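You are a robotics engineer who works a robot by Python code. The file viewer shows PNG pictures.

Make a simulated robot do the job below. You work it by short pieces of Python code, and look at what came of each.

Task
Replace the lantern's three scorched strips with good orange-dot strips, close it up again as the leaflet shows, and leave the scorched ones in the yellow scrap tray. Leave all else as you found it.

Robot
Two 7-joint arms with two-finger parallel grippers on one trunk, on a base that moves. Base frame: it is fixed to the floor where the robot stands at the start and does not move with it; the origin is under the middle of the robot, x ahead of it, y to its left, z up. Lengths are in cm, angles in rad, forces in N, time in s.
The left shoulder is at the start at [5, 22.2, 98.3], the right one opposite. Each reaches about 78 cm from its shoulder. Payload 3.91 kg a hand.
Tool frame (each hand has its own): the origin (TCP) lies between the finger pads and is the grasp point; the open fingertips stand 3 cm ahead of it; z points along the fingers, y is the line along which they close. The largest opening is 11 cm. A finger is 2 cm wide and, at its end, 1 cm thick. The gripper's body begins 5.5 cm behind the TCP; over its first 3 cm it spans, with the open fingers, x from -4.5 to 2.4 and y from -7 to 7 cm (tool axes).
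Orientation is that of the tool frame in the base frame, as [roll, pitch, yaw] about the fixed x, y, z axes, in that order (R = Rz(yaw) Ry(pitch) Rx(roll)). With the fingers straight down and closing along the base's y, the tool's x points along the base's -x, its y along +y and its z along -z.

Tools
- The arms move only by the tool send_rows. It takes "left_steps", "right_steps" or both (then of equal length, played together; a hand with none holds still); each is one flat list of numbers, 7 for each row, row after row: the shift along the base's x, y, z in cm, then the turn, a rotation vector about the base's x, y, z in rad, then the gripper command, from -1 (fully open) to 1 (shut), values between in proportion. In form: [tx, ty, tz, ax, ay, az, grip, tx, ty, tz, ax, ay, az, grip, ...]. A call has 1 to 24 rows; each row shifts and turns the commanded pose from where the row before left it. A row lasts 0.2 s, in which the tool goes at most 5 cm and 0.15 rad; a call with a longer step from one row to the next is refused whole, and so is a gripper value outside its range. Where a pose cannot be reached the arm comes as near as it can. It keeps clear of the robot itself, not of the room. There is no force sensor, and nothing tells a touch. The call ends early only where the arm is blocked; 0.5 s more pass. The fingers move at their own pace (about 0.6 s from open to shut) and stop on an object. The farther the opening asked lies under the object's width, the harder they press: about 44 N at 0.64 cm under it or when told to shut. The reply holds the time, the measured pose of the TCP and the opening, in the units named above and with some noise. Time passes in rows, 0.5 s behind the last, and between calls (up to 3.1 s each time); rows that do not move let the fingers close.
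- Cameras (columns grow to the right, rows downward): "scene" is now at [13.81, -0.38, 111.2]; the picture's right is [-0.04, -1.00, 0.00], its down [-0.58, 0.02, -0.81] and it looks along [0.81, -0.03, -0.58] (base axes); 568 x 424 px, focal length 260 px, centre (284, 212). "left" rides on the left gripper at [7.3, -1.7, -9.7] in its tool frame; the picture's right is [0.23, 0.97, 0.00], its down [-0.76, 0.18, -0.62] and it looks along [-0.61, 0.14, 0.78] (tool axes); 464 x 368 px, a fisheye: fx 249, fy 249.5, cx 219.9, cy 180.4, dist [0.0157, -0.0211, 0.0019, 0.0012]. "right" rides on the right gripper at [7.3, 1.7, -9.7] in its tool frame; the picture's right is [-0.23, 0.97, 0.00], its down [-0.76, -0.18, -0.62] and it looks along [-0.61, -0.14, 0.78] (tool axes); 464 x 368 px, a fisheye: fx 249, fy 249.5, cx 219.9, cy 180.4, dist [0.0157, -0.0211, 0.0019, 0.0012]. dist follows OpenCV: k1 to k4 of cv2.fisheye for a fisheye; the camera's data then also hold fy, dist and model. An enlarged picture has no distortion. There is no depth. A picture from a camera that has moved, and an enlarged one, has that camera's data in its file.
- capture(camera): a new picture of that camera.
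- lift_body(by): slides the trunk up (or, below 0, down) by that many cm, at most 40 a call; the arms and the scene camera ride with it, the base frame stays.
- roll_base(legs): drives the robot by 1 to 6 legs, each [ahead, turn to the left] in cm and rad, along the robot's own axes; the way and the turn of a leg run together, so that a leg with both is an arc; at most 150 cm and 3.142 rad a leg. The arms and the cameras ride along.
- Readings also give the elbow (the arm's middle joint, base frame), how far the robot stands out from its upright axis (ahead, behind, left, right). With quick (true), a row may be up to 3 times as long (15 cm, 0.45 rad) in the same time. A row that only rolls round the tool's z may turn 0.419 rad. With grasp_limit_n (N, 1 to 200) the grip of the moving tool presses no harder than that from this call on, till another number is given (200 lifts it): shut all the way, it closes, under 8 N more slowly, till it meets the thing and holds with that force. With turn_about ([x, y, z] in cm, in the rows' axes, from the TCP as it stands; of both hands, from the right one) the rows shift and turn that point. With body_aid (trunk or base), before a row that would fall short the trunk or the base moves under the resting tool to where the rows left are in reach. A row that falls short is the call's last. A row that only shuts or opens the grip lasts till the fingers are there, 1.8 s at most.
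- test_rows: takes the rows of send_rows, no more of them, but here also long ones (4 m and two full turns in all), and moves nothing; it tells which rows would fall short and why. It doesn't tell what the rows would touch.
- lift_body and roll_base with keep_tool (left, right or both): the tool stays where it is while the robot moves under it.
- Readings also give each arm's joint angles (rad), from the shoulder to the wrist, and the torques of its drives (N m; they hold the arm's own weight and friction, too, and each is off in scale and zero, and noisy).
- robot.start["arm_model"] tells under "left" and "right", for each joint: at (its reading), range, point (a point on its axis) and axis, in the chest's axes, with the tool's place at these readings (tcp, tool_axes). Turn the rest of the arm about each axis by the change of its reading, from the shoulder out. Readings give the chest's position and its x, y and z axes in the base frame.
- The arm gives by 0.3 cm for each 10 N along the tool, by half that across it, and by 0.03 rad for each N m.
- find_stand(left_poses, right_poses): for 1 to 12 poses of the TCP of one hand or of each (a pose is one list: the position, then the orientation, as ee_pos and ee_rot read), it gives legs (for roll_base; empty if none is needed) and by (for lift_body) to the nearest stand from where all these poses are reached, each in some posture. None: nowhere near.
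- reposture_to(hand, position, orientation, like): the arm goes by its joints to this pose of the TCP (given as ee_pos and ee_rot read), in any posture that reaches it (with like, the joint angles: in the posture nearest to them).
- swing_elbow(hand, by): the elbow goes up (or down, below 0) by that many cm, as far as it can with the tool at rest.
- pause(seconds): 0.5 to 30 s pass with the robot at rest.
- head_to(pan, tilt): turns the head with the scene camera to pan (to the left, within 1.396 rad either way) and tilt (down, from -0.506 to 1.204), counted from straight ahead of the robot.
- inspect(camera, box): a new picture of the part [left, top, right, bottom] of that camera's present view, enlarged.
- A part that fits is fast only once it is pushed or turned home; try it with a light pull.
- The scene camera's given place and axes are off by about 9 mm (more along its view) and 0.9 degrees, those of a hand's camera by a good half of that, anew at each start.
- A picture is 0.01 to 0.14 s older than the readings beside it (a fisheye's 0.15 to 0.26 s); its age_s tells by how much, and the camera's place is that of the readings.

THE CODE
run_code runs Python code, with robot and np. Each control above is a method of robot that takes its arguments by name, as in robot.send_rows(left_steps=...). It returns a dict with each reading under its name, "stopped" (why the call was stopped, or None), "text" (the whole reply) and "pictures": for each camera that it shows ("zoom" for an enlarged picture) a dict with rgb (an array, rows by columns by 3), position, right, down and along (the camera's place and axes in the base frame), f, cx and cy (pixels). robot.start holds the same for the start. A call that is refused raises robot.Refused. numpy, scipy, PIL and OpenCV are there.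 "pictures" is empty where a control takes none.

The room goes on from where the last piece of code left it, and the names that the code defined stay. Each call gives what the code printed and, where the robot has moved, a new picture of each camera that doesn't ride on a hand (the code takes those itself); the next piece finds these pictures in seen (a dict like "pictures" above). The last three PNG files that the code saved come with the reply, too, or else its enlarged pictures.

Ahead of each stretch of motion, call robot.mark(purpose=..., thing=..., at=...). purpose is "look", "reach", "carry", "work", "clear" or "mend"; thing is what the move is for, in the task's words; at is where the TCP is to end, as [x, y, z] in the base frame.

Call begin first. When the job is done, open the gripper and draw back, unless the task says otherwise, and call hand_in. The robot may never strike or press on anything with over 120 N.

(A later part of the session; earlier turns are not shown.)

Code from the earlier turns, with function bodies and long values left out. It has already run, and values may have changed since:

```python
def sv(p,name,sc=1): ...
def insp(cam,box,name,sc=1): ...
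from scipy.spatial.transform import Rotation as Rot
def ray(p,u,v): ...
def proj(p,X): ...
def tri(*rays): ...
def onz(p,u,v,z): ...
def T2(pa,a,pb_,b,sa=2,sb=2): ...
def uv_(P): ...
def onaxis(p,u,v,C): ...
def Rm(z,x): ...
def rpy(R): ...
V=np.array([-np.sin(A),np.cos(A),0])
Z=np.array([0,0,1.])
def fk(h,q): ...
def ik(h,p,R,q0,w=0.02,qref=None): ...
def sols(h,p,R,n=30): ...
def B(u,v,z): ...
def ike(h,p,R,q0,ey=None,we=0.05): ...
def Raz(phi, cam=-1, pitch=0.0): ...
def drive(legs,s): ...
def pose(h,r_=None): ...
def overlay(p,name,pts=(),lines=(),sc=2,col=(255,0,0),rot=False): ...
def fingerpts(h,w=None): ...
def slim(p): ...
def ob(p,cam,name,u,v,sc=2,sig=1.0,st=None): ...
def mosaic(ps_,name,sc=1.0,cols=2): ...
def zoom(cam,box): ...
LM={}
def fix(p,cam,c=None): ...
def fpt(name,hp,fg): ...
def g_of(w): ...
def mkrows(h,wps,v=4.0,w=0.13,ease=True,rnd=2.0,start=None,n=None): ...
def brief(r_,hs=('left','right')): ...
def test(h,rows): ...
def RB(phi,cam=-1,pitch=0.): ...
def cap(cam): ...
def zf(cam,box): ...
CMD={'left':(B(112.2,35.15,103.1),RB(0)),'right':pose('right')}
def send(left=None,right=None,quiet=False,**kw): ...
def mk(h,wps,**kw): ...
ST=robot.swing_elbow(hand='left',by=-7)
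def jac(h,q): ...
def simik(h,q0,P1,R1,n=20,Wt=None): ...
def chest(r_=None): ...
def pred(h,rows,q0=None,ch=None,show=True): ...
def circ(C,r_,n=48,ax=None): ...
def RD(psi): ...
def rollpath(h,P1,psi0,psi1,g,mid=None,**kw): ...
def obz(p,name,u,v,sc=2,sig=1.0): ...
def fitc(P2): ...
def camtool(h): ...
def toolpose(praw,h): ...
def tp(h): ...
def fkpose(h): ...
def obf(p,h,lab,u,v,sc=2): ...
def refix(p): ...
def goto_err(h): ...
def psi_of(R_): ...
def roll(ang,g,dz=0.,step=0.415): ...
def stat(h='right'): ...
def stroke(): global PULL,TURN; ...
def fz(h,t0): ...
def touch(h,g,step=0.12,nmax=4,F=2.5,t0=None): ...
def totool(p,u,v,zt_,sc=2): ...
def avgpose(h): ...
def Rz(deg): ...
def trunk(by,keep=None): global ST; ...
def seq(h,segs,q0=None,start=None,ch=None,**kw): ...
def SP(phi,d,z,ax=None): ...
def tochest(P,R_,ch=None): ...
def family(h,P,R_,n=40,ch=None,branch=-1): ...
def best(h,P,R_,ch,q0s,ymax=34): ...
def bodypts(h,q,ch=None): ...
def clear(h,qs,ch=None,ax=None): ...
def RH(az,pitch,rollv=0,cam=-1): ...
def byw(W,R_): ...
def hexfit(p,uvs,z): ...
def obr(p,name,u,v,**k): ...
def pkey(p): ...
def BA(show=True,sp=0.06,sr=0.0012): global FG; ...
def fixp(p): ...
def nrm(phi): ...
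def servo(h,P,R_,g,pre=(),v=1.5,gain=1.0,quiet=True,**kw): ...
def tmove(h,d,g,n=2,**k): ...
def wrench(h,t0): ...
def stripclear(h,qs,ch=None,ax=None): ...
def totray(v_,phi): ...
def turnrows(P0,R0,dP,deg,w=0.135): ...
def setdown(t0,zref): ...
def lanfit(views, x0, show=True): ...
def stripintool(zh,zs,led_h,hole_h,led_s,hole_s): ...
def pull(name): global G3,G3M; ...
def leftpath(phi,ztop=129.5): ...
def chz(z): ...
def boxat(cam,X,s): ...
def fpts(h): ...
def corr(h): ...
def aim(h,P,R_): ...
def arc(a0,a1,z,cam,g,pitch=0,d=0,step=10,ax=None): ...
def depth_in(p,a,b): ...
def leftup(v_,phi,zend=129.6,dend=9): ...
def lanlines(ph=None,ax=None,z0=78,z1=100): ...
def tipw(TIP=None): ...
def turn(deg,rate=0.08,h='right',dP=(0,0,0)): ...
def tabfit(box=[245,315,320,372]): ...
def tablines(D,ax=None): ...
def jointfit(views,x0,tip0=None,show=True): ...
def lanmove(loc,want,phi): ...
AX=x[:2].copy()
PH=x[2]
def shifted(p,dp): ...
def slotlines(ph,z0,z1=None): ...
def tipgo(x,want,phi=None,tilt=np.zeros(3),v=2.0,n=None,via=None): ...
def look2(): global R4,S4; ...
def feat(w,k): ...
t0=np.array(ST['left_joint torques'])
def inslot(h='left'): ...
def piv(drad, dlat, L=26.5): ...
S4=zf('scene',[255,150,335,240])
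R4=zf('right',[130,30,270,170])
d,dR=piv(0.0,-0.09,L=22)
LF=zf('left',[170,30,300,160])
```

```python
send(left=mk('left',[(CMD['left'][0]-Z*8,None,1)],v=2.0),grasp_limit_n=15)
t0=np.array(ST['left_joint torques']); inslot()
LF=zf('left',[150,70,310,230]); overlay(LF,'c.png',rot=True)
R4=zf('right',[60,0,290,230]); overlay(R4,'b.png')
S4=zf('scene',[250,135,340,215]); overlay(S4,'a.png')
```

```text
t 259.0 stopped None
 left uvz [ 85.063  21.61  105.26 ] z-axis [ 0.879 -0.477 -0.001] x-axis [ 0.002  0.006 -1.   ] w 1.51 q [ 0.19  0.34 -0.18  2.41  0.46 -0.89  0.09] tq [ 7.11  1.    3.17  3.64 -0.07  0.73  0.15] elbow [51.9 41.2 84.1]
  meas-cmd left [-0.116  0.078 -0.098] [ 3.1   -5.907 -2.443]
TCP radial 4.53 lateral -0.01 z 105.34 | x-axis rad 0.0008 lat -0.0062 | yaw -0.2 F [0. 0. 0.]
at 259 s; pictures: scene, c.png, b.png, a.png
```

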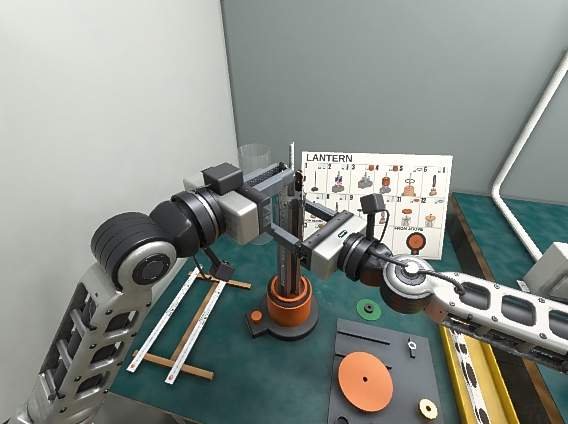

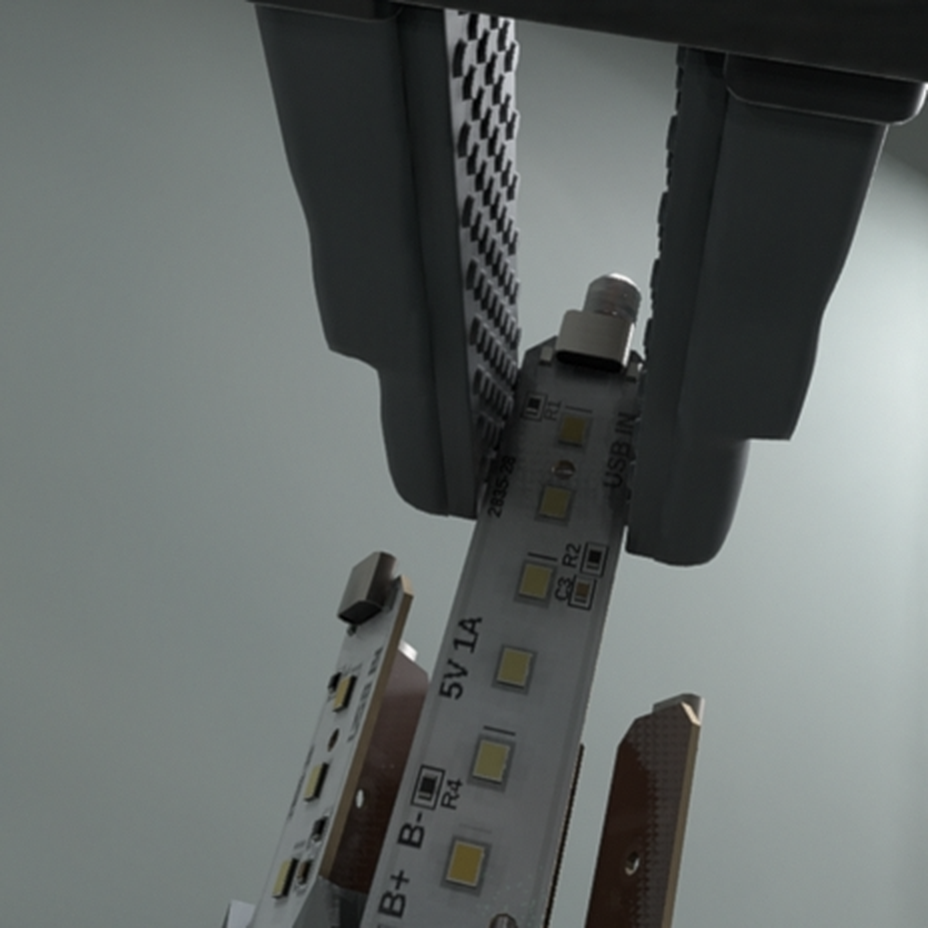

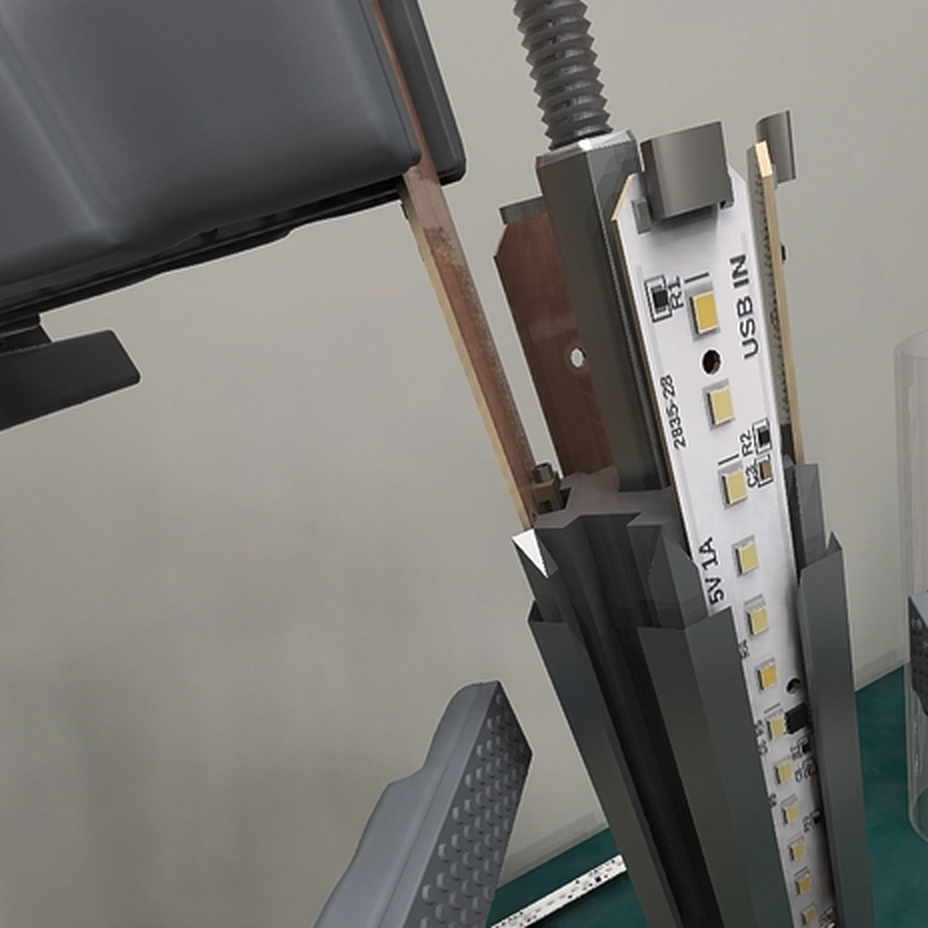

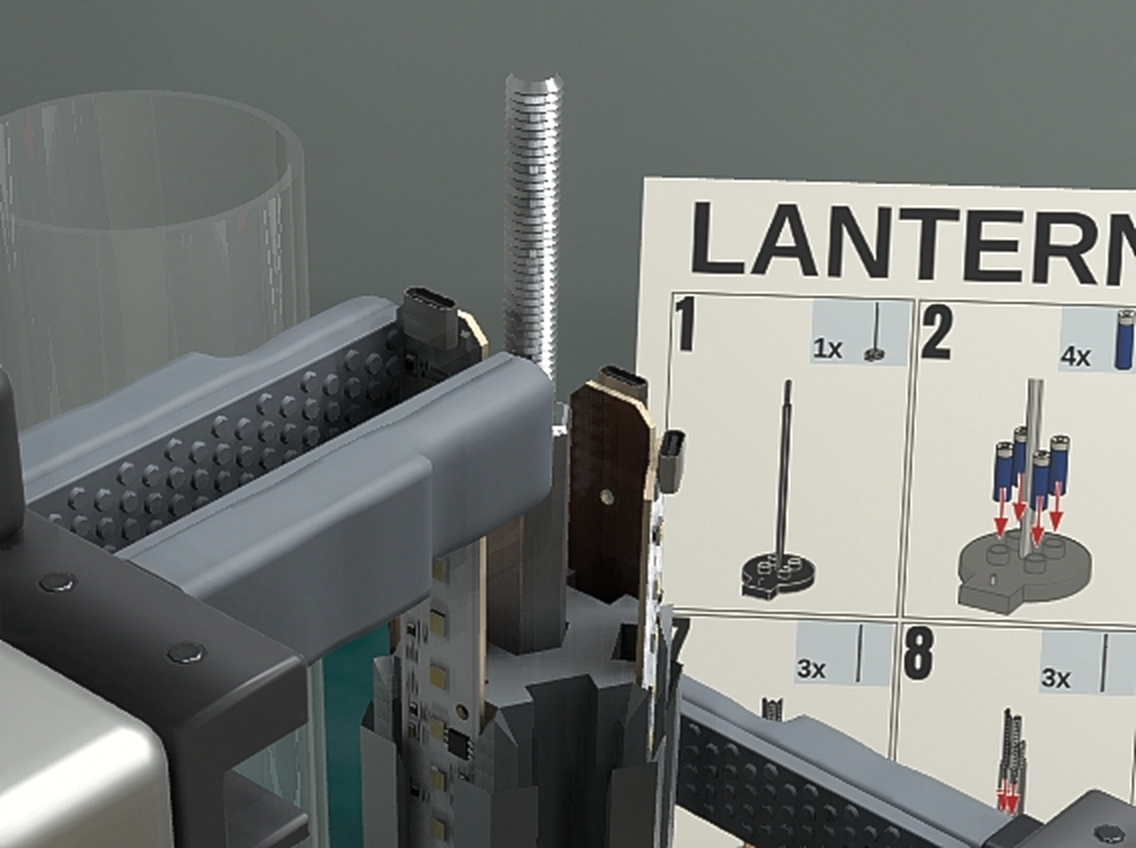

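```python
send(left=mk('left',[(CMD['left'][0]+nrm(PH)*0.15-Z*0.4,None,1),(CMD['left'][0]+nrm(PH)*0.15-Z*1.5,None,1)],n=3),grasp_limit_n=5)
inslot()
LF=zf('left',[150,70,310,230]); overlay(LF,'c.png',rot=True)
if abs(wrench('left',t0)[0])<5:
    send(left=mk('left',[(CMD['left'][0]-Z*1.35,None,1)],n=3),grasp_limit_n=5); inslot()
LF=zf('left',[150,70,310,230]); overlay(LF,'a.png',rot=True)
R4=zf('right',[60,0,290,230]); overlay(R4,'b.png')
```

```text
t 259.9 stopped None
 left uvz [ 85.12   21.753 103.84 ] z-axis [ 0.88  -0.474 -0.002] x-axis [-0.003 -0.    -1.   ] w 1.56 q [ 0.14  0.35 -0.18  2.4   0.45 -0.84  0.07] tq [ 6.12  1.08  3.15  3.42 -0.05  0.69  0.12] elbow [50.3 41.1 83.6]
  meas-cmd left [ 0.073  0.149 -0.018] [-3.547 -1.076  0.578]
TCP radial 4.61 lateral 0.02 z 103.86 | x-axis rad 0.0031 lat 0.0030 | yaw -0.2 F [-0.6  0.   0.7]
t 260.8 stopped None
 left uvz [ 85.103  21.827 102.4  ] z-axis [ 0.88  -0.475 -0.004] x-axis [-0.005 -0.001 -1.   ] w 1.56 q [ 0.1   0.35 -0.19  2.38  0.45 -0.78  0.05] tq [ 6.31  1.18  3.12  4.   -0.04  0.74  0.17] elbow [49.2 40.9 83.5]
  meas-cmd left [ 0.056  0.224 -0.108] [-3.989  0.892 -0.417]
TCP radial 4.59 lateral -0.11 z 102.47 | x-axis rad 0.0033 lat 0.0033 | yaw -0.1 F [-0.3  0.3  2.9]
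at 261 s; pictures: scene, c.png, a.png, b.png
```

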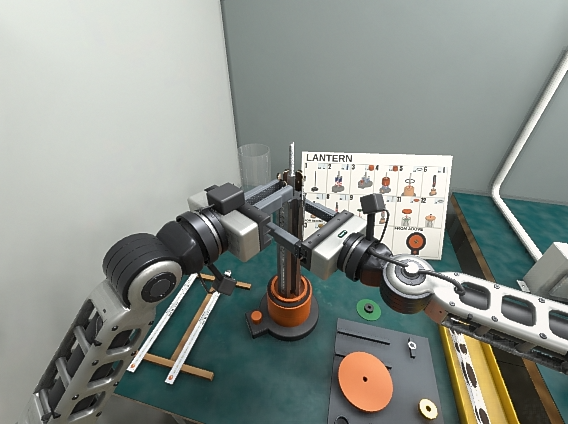

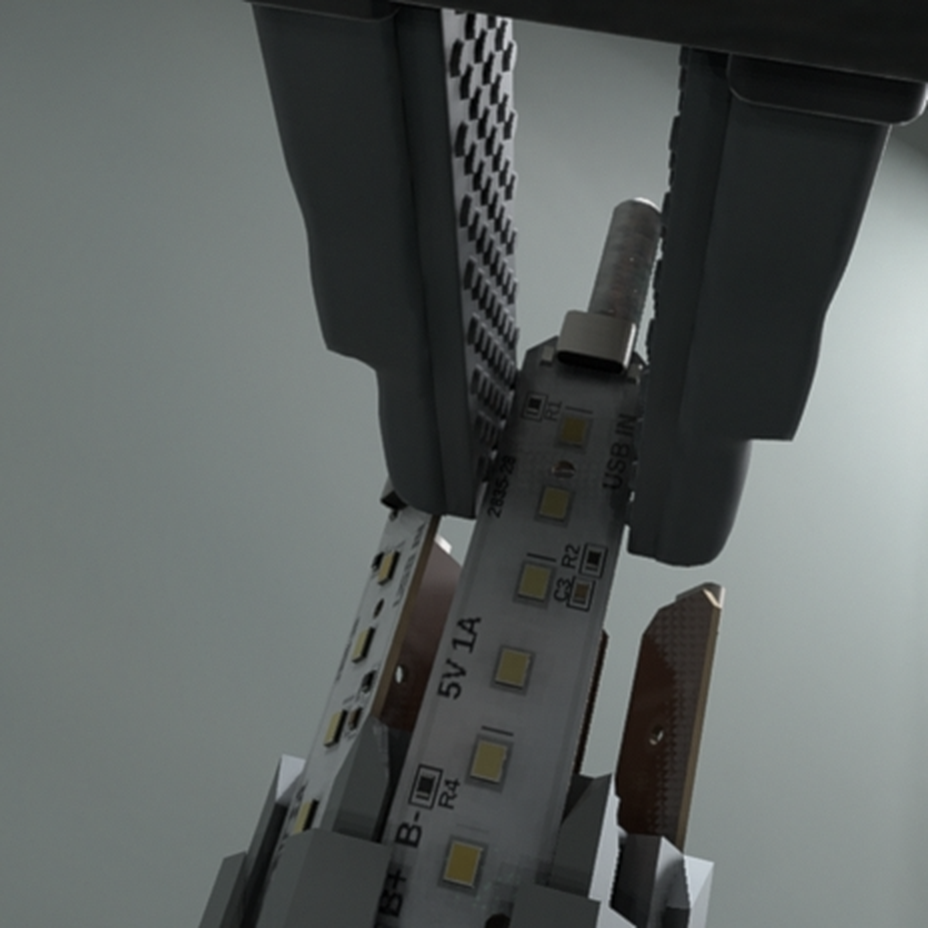

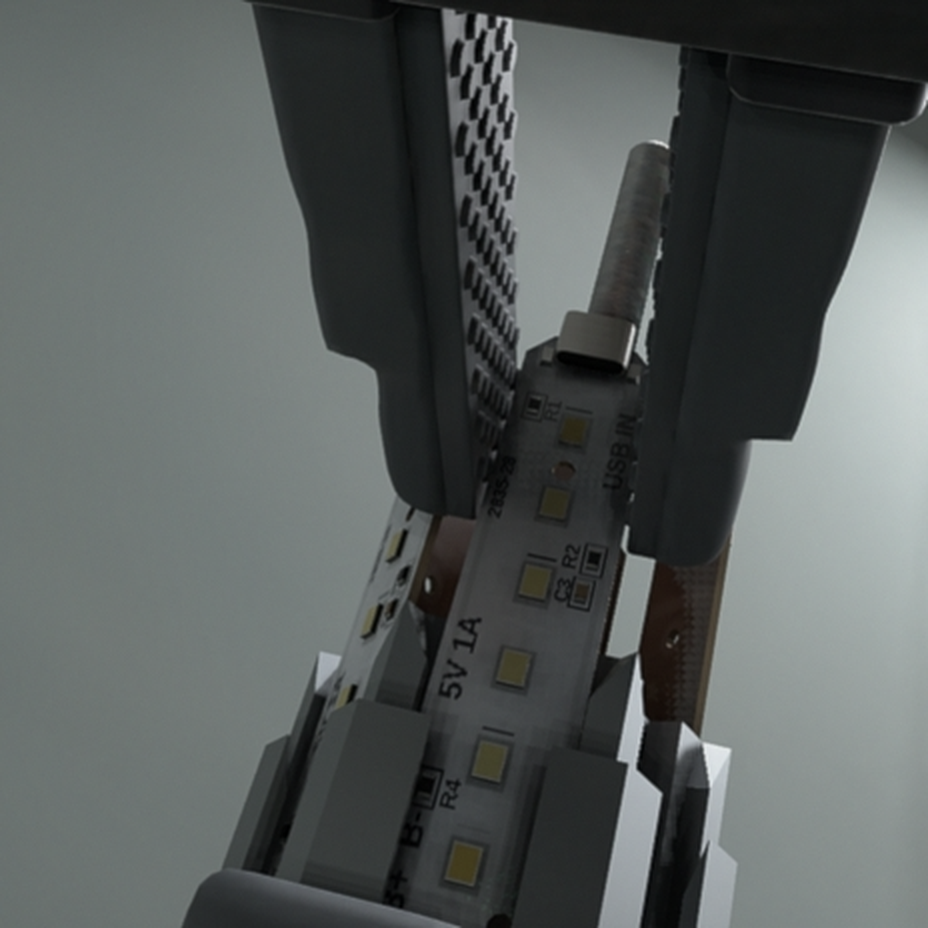

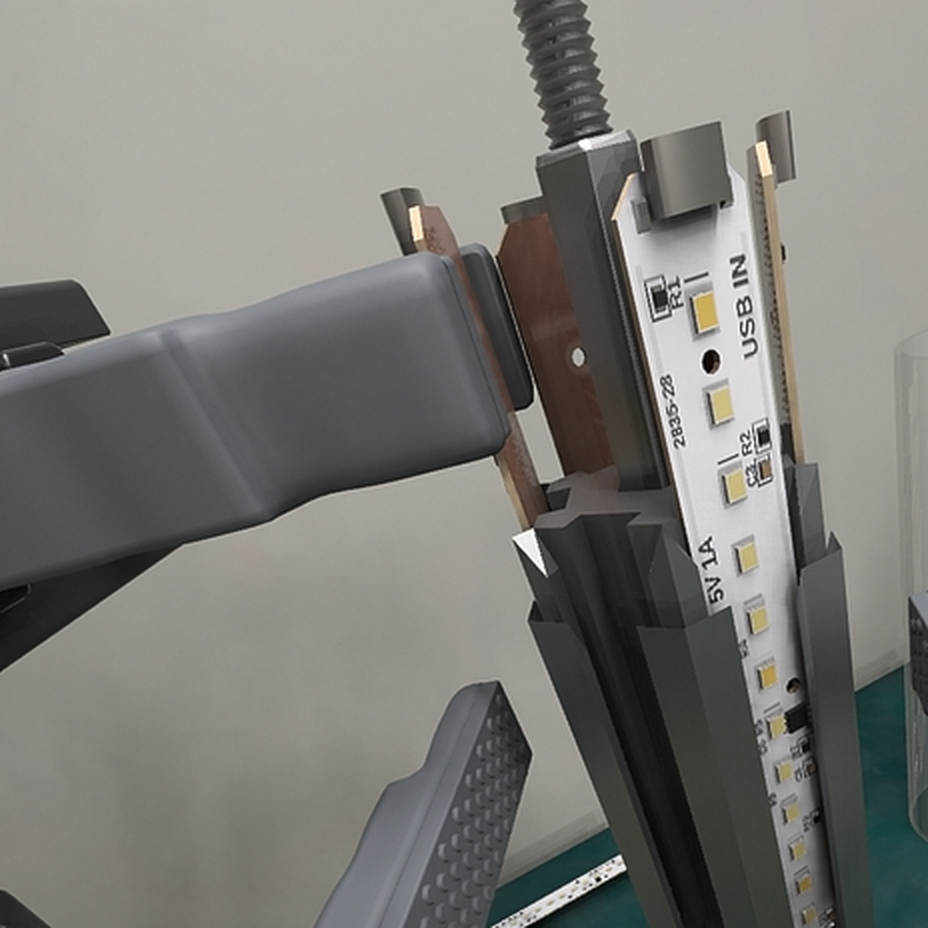

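```python
Rprev=zf('right',[130,25,270,165])
send(left=[[0,0,-0.3,0,0,0,1]],grasp_limit_n=5,quiet=True); inslot()
R4=zf('right',[130,25,270,165]); mosaic([Rprev,R4],'b.png',sc=1.5)
LG=zf('left',[150,70,310,230]); overlay(LG,'a.png',rot=True)
```

```text
TCP radial 4.63 lateral -0.06 z 102.29 | x-axis rad 0.0008 lat 0.0019 | yaw -0.1 F [-3.1  0.5  2.8]
cell 696 696 [(464, 464), (464, 464)]
at 261 s; pictures: scene, b.png, a.png
```

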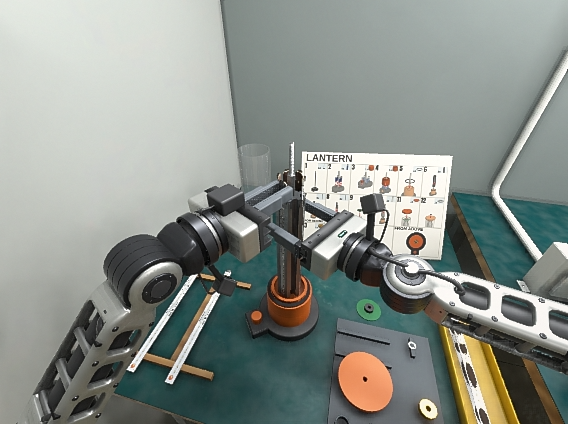

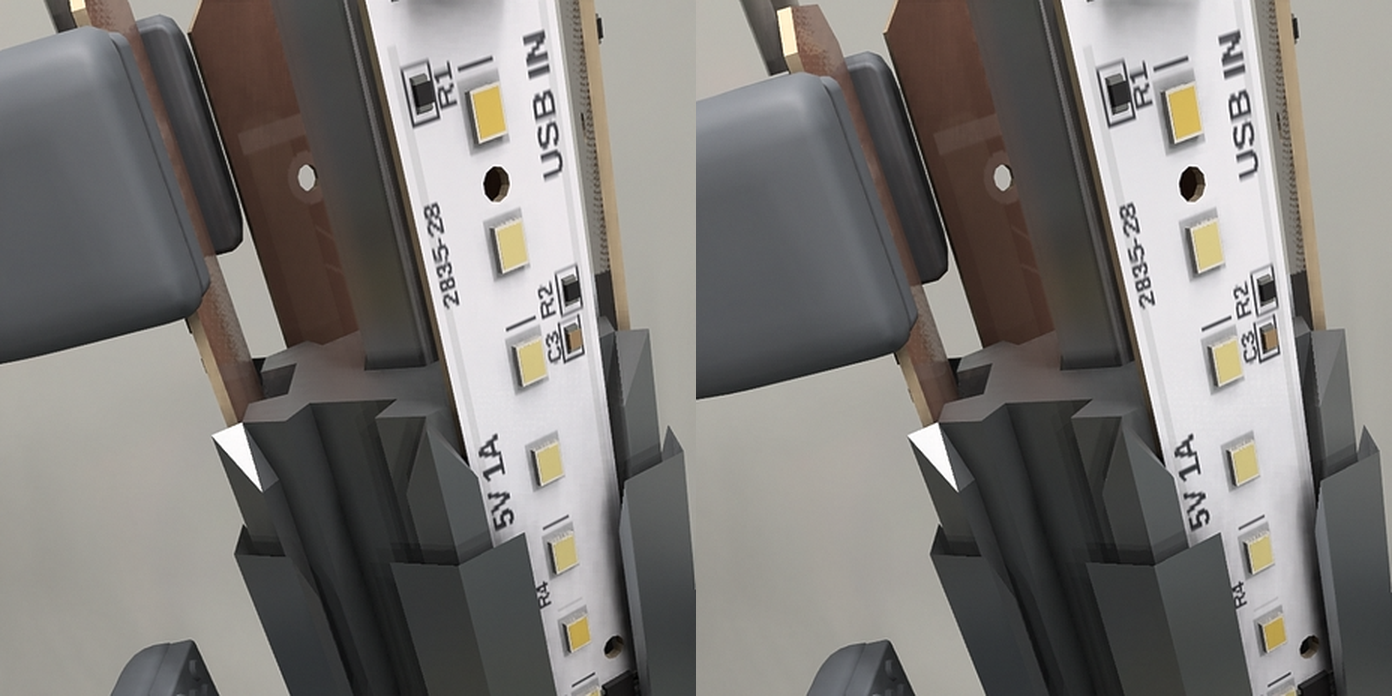

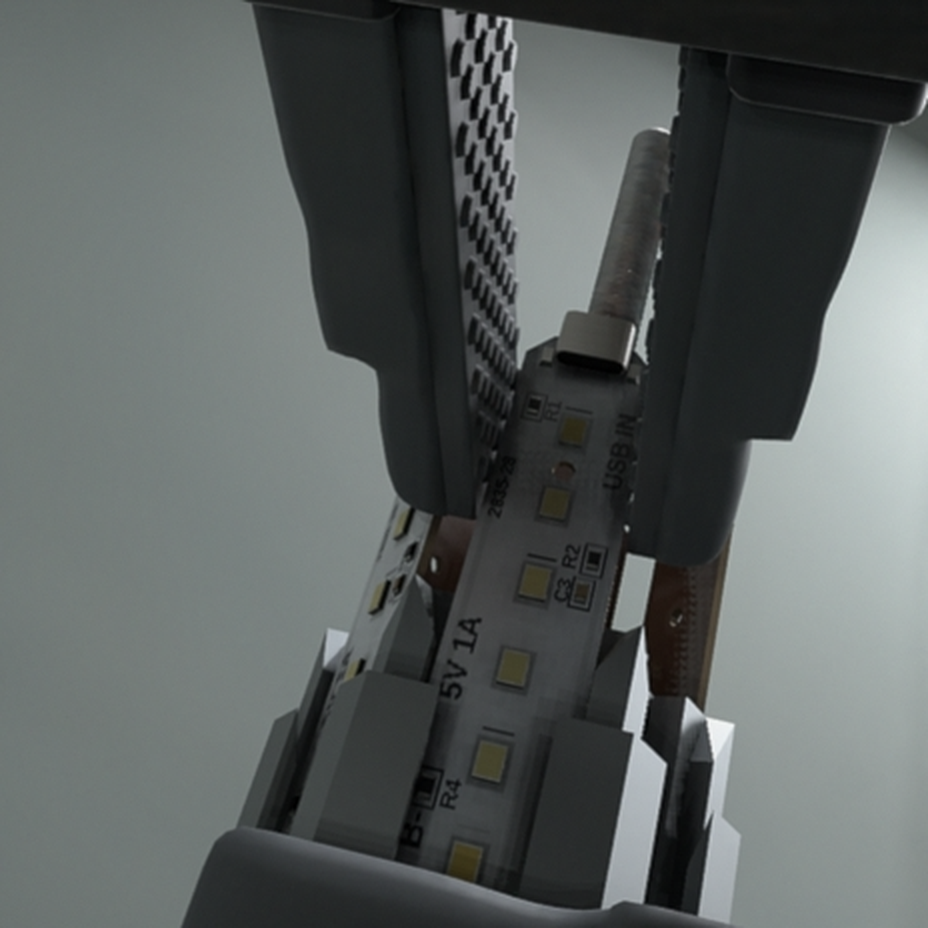

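```python
Rprev=zf('right',[130,10,270,150])
send(left=[[0,0,-0.2,0,0,0,1]],grasp_limit_n=5,quiet=True); inslot()
R4=zf('right',[130,10,270,150]); mosaic([Rprev,R4],'b.png',sc=1.5)
LG=zf('left',[150,70,310,230]); overlay(LG,'a.png',rot=True)
```

```text
TCP radial 4.70 lateral -0.06 z 102.16 | x-axis rad -0.0037 lat 0.0019 | yaw -0.0 F [-6.1  0.5  4.2]
cell 696 696 [(464, 464), (464, 464)]
at 262 s; pictures: scene, b.png, a.png
```

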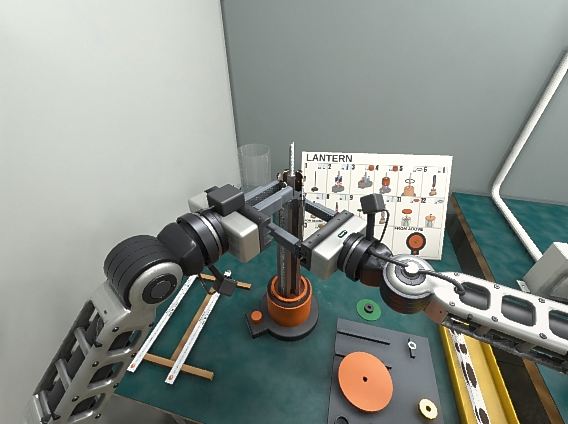

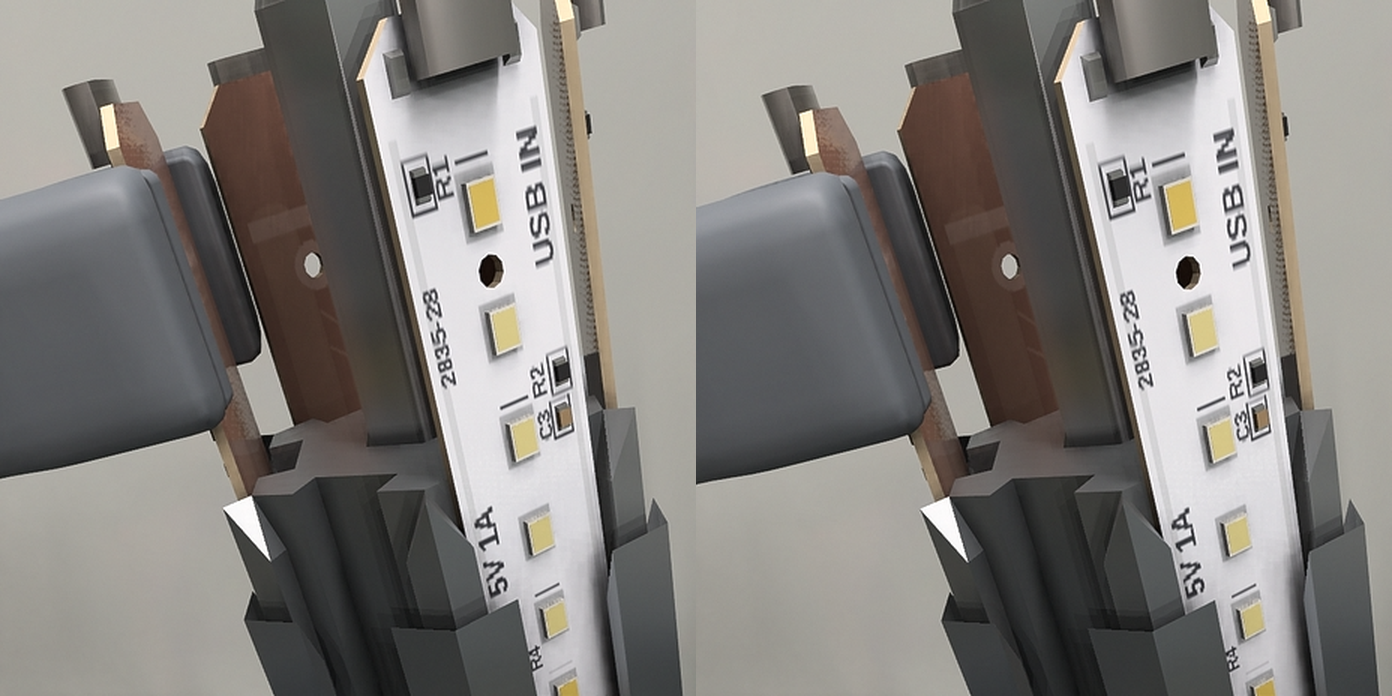

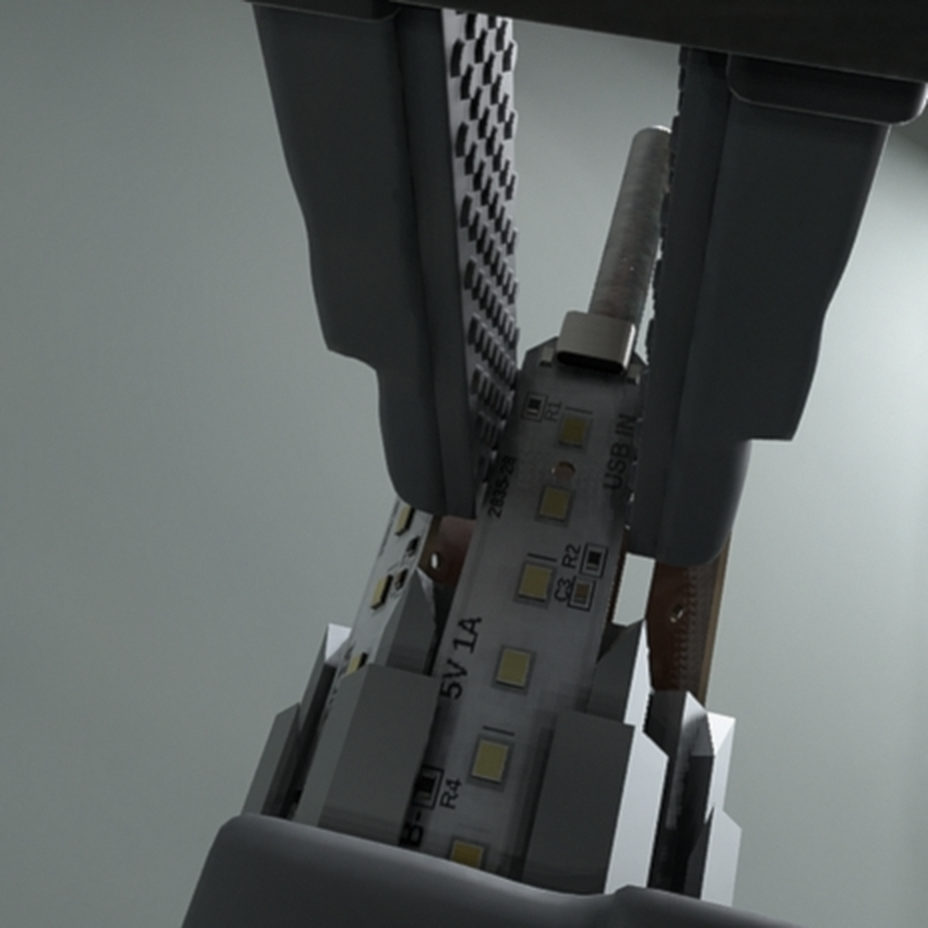

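```python
P0=CMD['left'][0]
r0=np.array([[0,0,0.15,0,0,0,g_of(2.1)],[0,0,0,0,0,0,g_of(2.1)]])
PK2=(B(95.27,38.445,70.2),RD(179.6))
w_=[(P0+nrm(PH)*5+Z*0.5,None,g_of(2.6)),(B(87,32,102),RH(-18,12),None),(B(95,38,91),RH(-3,55),None),(B(95.27,38.3,80),RD(179.6),None),(B(95.27,38.3,73.5),None,None)]
rl=mkrows('left',w_,start=(P0+Z*0.15,CMD['left'][1]),v=4,w=0.14); o=pred('left',rl); print(clear('left',o['qs'][3:]),o['qs'][:,5].min()); print(test('left',rl))
print([round(float(np.hypot(*(uv_(chest()[0]+chest()[1]@fk('left',q)[0])[:2]-AX))),1) for q in o['qs']])
```

```text
left rows 17: q end [ 0.82  0.34 -0.45  0.9   0.55 -1.6   0.1 ] margin -0.01 (j4) maxdq 0.18 elbow v 40.7..47.6 z>=83.8 end [66.4 40.7 93.4] wrist v<=38.8 err 0.00
lantern 5.7 lowest 69.3 wall 1.7 -1.773111609847097
left hand would fall short: row 2 (row 2: joint 4 at its end (1 is at the shoulder); short by 0.3 cm and 0.0 rad; another posture of the arm reaches the last pose; with body_aid the robot looks for a place from which the rows are in reach)
[6.6, 9.6, 10.1, 11.9, 13.4, 14.4, 15.5, 16.7, 18.0, 19.4, 19.7, 19.8, 19.9, 20.0, 20.1, 20.1, 20.1]
at 262 s; pictures: scene
```

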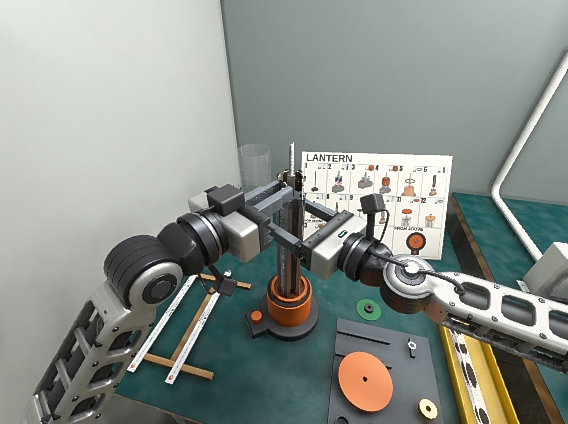

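```python
st=(P0+Z*0.15,CMD['left'][1])
C_={'a':[(P0+nrm(PH)*2.2,None,g_of(2.6)),(B(89,29,101),RH(-20,8),None),(B(96,35,90),RH(-10,45),None),(B(95.27,38.3,79),RD(179.6),None),(B(95.27,38.3,73.5),None,None)],
'b':[(P0+nrm(PH)*2.2,None,g_of(2.6)),(B(89,29,101),RH(-28,4),None),(B(97,35,93),RH(-24,25),None),(B(95.27,38.3,79),RD(179.6),None),(B(95.27,38.3,73.5),None,None)],
'c':[(P0+nrm(PH)*2.2,None,g_of(2.6)),(B(88,28.5,98),RH(-28,15),None),(B(93,33,86),RH(-25,55),None),(B(95.27,38.3,77),RD(179.6),None),(B(95.27,38.3,73.5),None,None)],
'd':[(P0+nrm(PH)*2.2,None,g_of(2.6)),(B(90,29,104),RH(-24,8),None),(B(98,34,98),RH(-10,35),None),(B(95.27,38.3,80),RD(179.6),None),(B(95.27,38.3,73.5),None,None)]}
for k,w_ in C_.items():
    rl=mkrows('left',w_,start=st,v=4,w=0.14); print(k,end=' '); o=pred('left',rl); print(clear('left',o['qs'][2:]),o['qs'][:,5].min(),np.round(o['el'][:,1],0))
```

```text
a left rows 16: q end [ 0.81  0.33 -0.41  0.9   0.51 -1.61  0.09] margin 0.08 (j4) maxdq 0.19 elbow v 40.3..45.2 z>=83.8 end [66.4 40.3 93.2] wrist v<=38.6 err 0.00
lantern 3.3 lowest 69.3 wall 4.1 -1.7608518535076279 [42. 43. 44. 45. 45. 45. 45. 45. 45. 44. 44. 43. 42. 41. 41. 40.]
b left rows 18: q end [ 0.86  0.4  -0.61  0.9   0.7  -1.56  0.16] margin 0.08 (j4) maxdq 0.16 elbow v 42.1..50.0 z>=83.8 end [66.6 42.1 94.4] wrist v<=42.2 err 0.00
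lantern 3.1 lowest 69.3 wall -0.7 -1.6953783346474054 [42. 45. 47. 49. 50. 50. 50. 50. 50. 49. 49. 48. 47. 46. 45. 43. 42. 42.]
c left rows 16: q end [ 0.84  0.39 -0.56  0.9   0.65 -1.57  0.15] margin 0.08 (j4) maxdq 0.18 elbow v 41.7..49.4 z>=83.8 end [66.6 41.7 94.1] wrist v<=38.6 err 0.00
lantern 2.6 lowest 69.3 wall -0.1 -1.6642812882858384 [42. 45. 47. 49. 49. 49. 49. 49. 48. 48. 47. 46. 45. 43. 42. 42.]
d left rows 17: q end [ 0.82  0.35 -0.46  0.9   0.56 -1.6   0.11] margin 0.08 (j4) maxdq 0.16 elbow v 40.8..46.2 z>=83.8 end [66.4 40.8 93.5] wrist v<=38.6 err 0.00
lantern 2.7 lowest 69.3 wall 3.1 -1.7667703627477045 [42. 44. 46. 46. 46. 46. 46. 45. 45. 45. 45. 44. 44. 43. 42. 41. 41.]
at 262 s; pictures: none, as the robot has not moved
```

```python
def leftdown(v_,zend=73.5):
    P0=CMD['left'][0]
    return [(P0+nrm(PH)*2.2,None,g_of(2.6)),(B(89,28.7,101),RH(-12,8),None),(B(95.5,34,91),RH(0,42),None),(B(95.27,v_,79),RD(179.6),None),(B(95.27,v_,zend),None,None)]
rl=mkrows('left',leftdown(38.3),start=st,v=4,w=0.14); o=pred('left',rl); print(clear('left',o['qs'][2:]),o['qs'][:,5].min(),np.round(o['el'][:,1],0)); tt=test('left',rl); print(tt)
if o['el'][:,1].max()<44.2 and tt.startswith('every'):
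    robot.mark(purpose='clear',thing='good strip in its slot',at=list(P0+nrm(PH)*2.2))
    send(left=r0,quiet=True)
    robot.mark(purpose='reach',thing='second good orange-dot strip',at=list(PK2[0]))
    send(left=mk('left',leftdown(38.3),v=4,w=0.14))
    S4=zf('scene',[262,160,326,208]); overlay(S4,'b.png',[SP(PH+60*k,2.16,104.15) for k in range(6)])
    LE=zf('left',boxat('left',B(93,38.4,67.5),140)); overlay(LE,'a.png',[LM['g2a'],LM['g2b']],rot=True)
```

```text
left rows 16: q end [ 0.78  0.25 -0.22  0.9   0.33 -1.65  0.01] margin 0.08 (j4) maxdq 0.21 elbow v 38.3..42.4 z>=83.5 end [66.4 38.3 92.3] wrist v<=38.6 err 0.00
lantern 1.5 lowest 69.3 wall 7.2 -1.8040767505857476 [42. 41. 40. 40. 40. 40. 40. 39. 40. 40. 40. 40. 39. 39. 38. 38.]
every row is in reach
t 265.9 stopped None
 left uvz [95.307 38.469 73.32 ] z-axis [ 0.007  0.001 -1.   ] x-axis [-1.     0.008 -0.007] w 2.54 q [ 0.79  0.25 -0.22  0.88  0.33 -1.64  0.  ] tq [13.72  1.28  2.79  5.16 -0.06 -0.21  0.18] elbow [66.4 37.9 92. ]
  meas-cmd left [ 0.037  0.169 -0.18 ] [ 0.539 -7.004 -1.424]
at 266 s; pictures: scene, b.png, a.png
```

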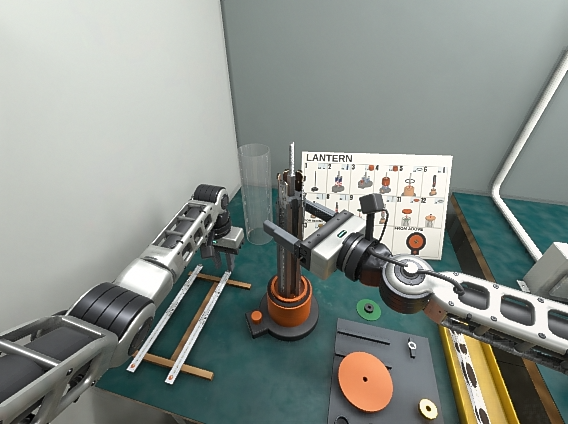

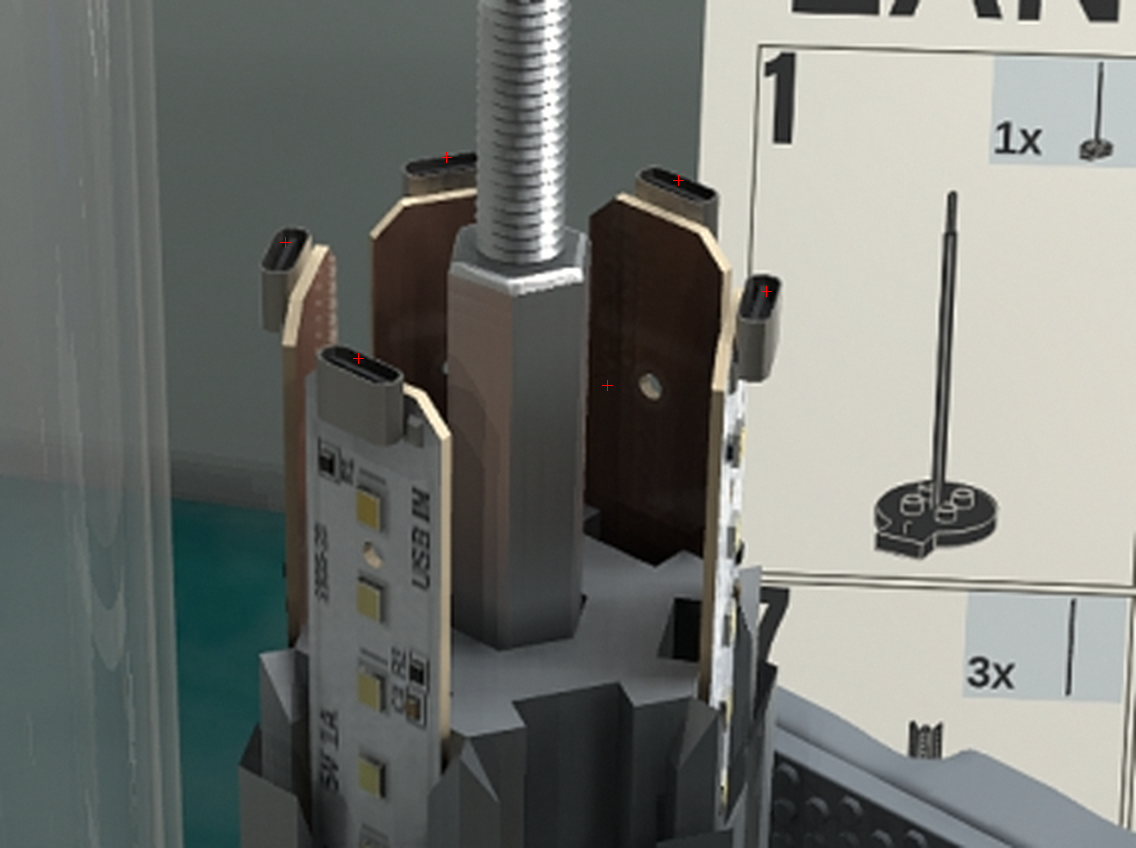

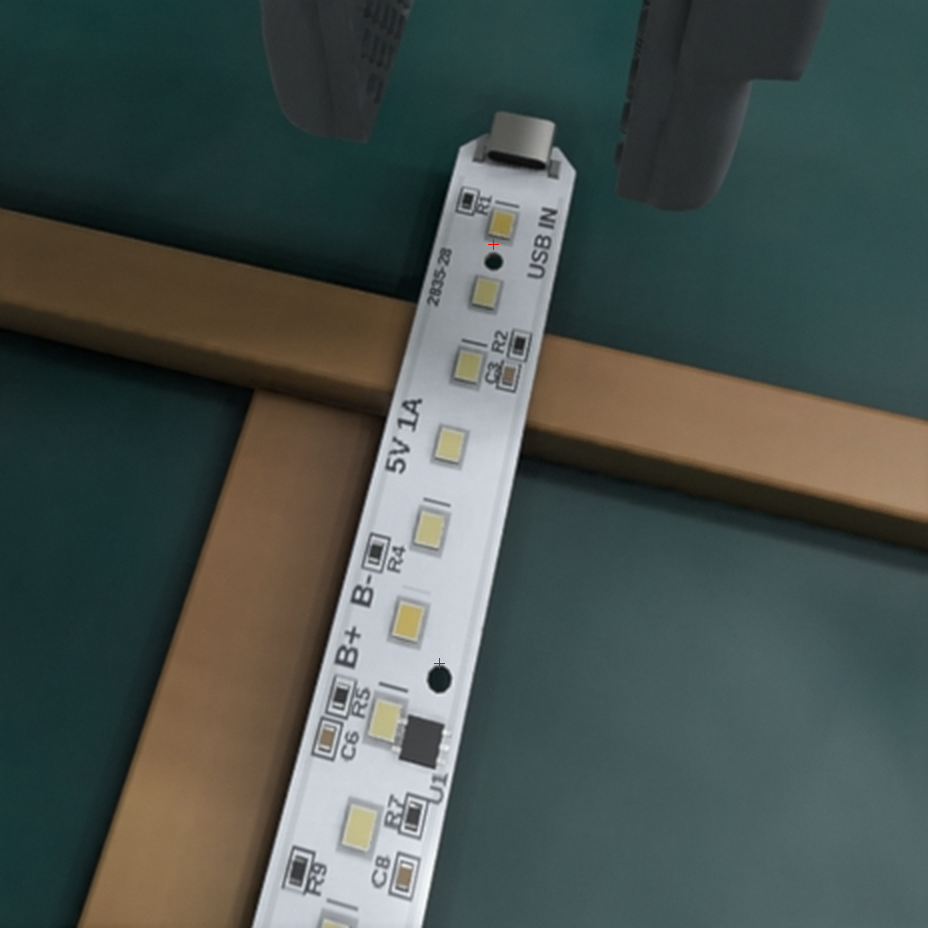

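```python
GA,GB=depth_in(LE,(493.5,261.5),(439.5,679.5))
print('yaw in tool',np.degrees(np.arctan2(GB[1]-GA[1],GB[0]-GA[0])-np.arctan2(-0.454,4.758)))
Pm,Rm_=corr('left')
d=Rm_@(GA-np.array([0.3,0,2.64])); print(uv_(d))
Rn=RD(179.6); dR=Rn@Rm_.T
send(left=mk('left',[(CMD['left'][0]+d,dR@CMD['left'][1],g_of(2.6))],n=3),quiet=True)
LE=zf('left',[170,30,300,160]); overlay(LE,'a.png',rot=True)
pl_=cap('left'); pl_['raw']=slim(robot.capture(camera='left')['pictures']['left']); pl_['cam']='left'
print([totool(pl_,928-a,736-b,-5.5) for a,b in ((193,240),(837,343))])
S5=zf('scene',[185,175,270,285]); overlay(S5,'b.png')
```

```text
cam [  7.653  -1.289 -10.349] hole a [0.525 0.009 6.276] hole b [ 5.283 -0.441  6.276]
yaw in tool 0.05063160754685407
[-0.209  0.018 -3.637]
[array([ 1.951,  5.912, -5.5  ]), array([ 2.014, -5.664, -5.5  ])]
at 267 s; pictures: scene, a.png, b.png
```

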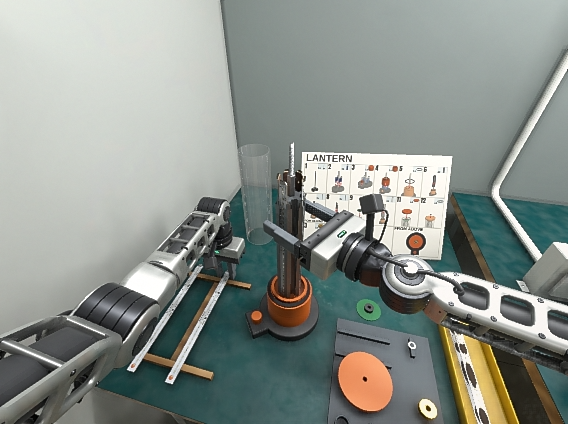

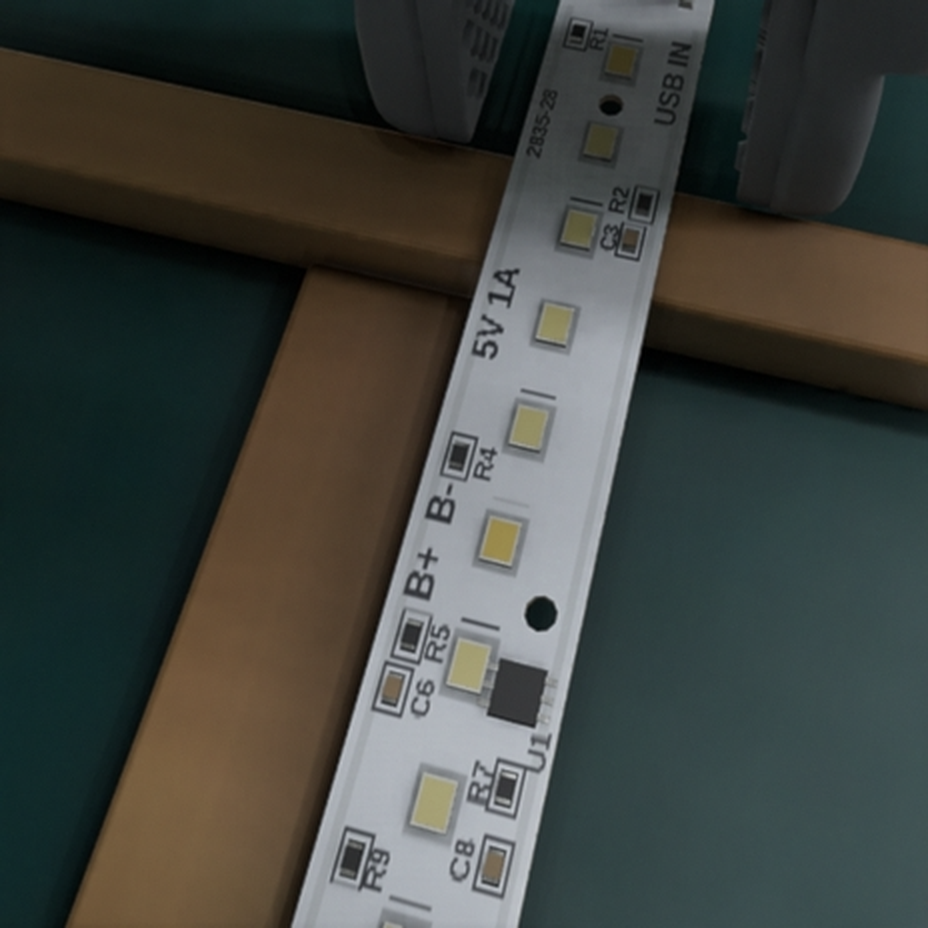

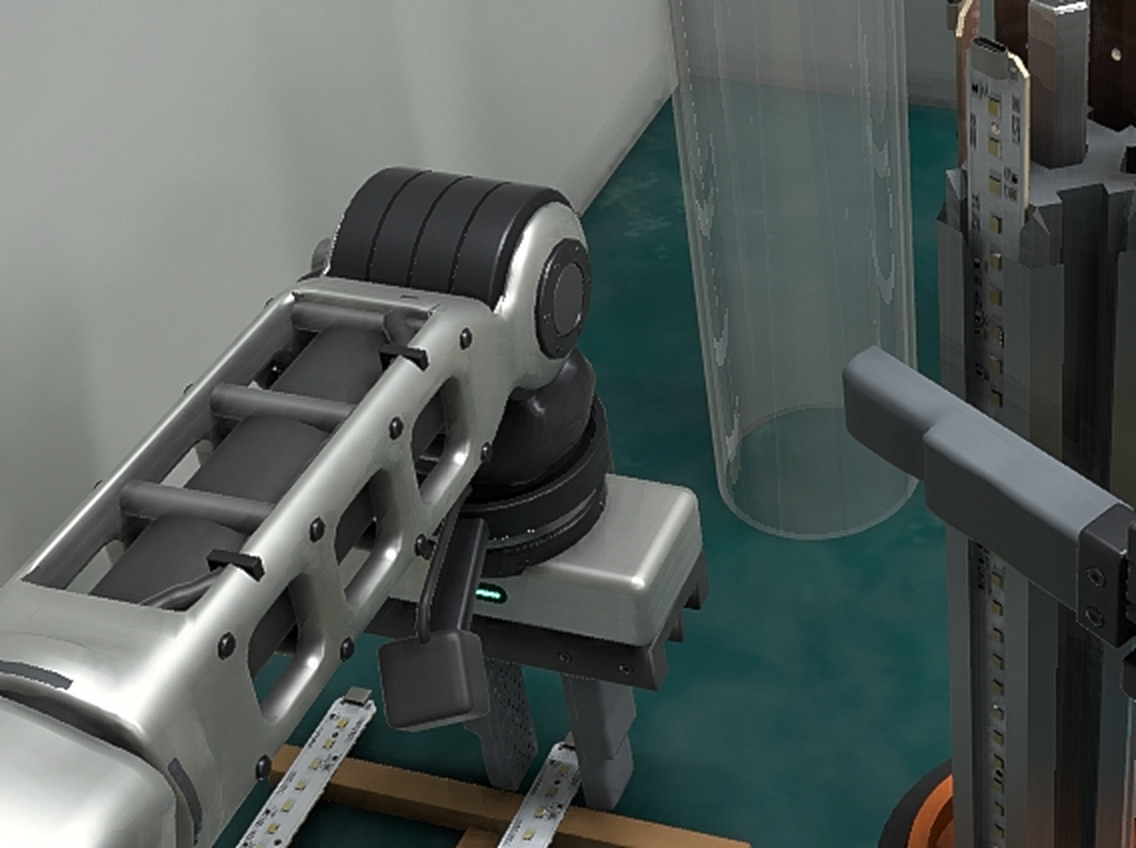

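```python
GA,GB=depth_in(LE,(611,104.5),(541,613.5))
dz=np.clip(GA[2]-2.62,-0.3,0.3); print(dz)
Pg,Rg=aim('right',SP(PH+90,0,95),RH(PH+90,0,0,1)); print(uv_(Pg))
Pg=0.4*Pg+0.6*(SP(PH+90,0,95)+V*0.2+Z*0.08); print(uv_(Pg))
rr=mk('right',[(Pg,Rg,g_of(6.5))],n=2)
send(left=[[0,0,-dz,0,0,0,g_of(2.6)]],right=rr,quiet=True)
send(left=[[0,0,0,0,0,0,1]],grasp_limit_n=15,quiet=True); print(ST['left_grip_width'])
LE=zf('left',[170,30,300,160]); overlay(LE,'a.png',rot=True)
RC=cap('right'); overlay(RC,'b.png')
```

```text
cam [  7.653  -1.289 -10.349] hole a [0.277 0.057 2.765] hole b [ 5.035 -0.389  2.765]
0.1448913640826044
[89.296 19.811 94.953]
[89.242 19.762 95.029]
1.5
at 270 s; pictures: scene, a.png, b.png
```

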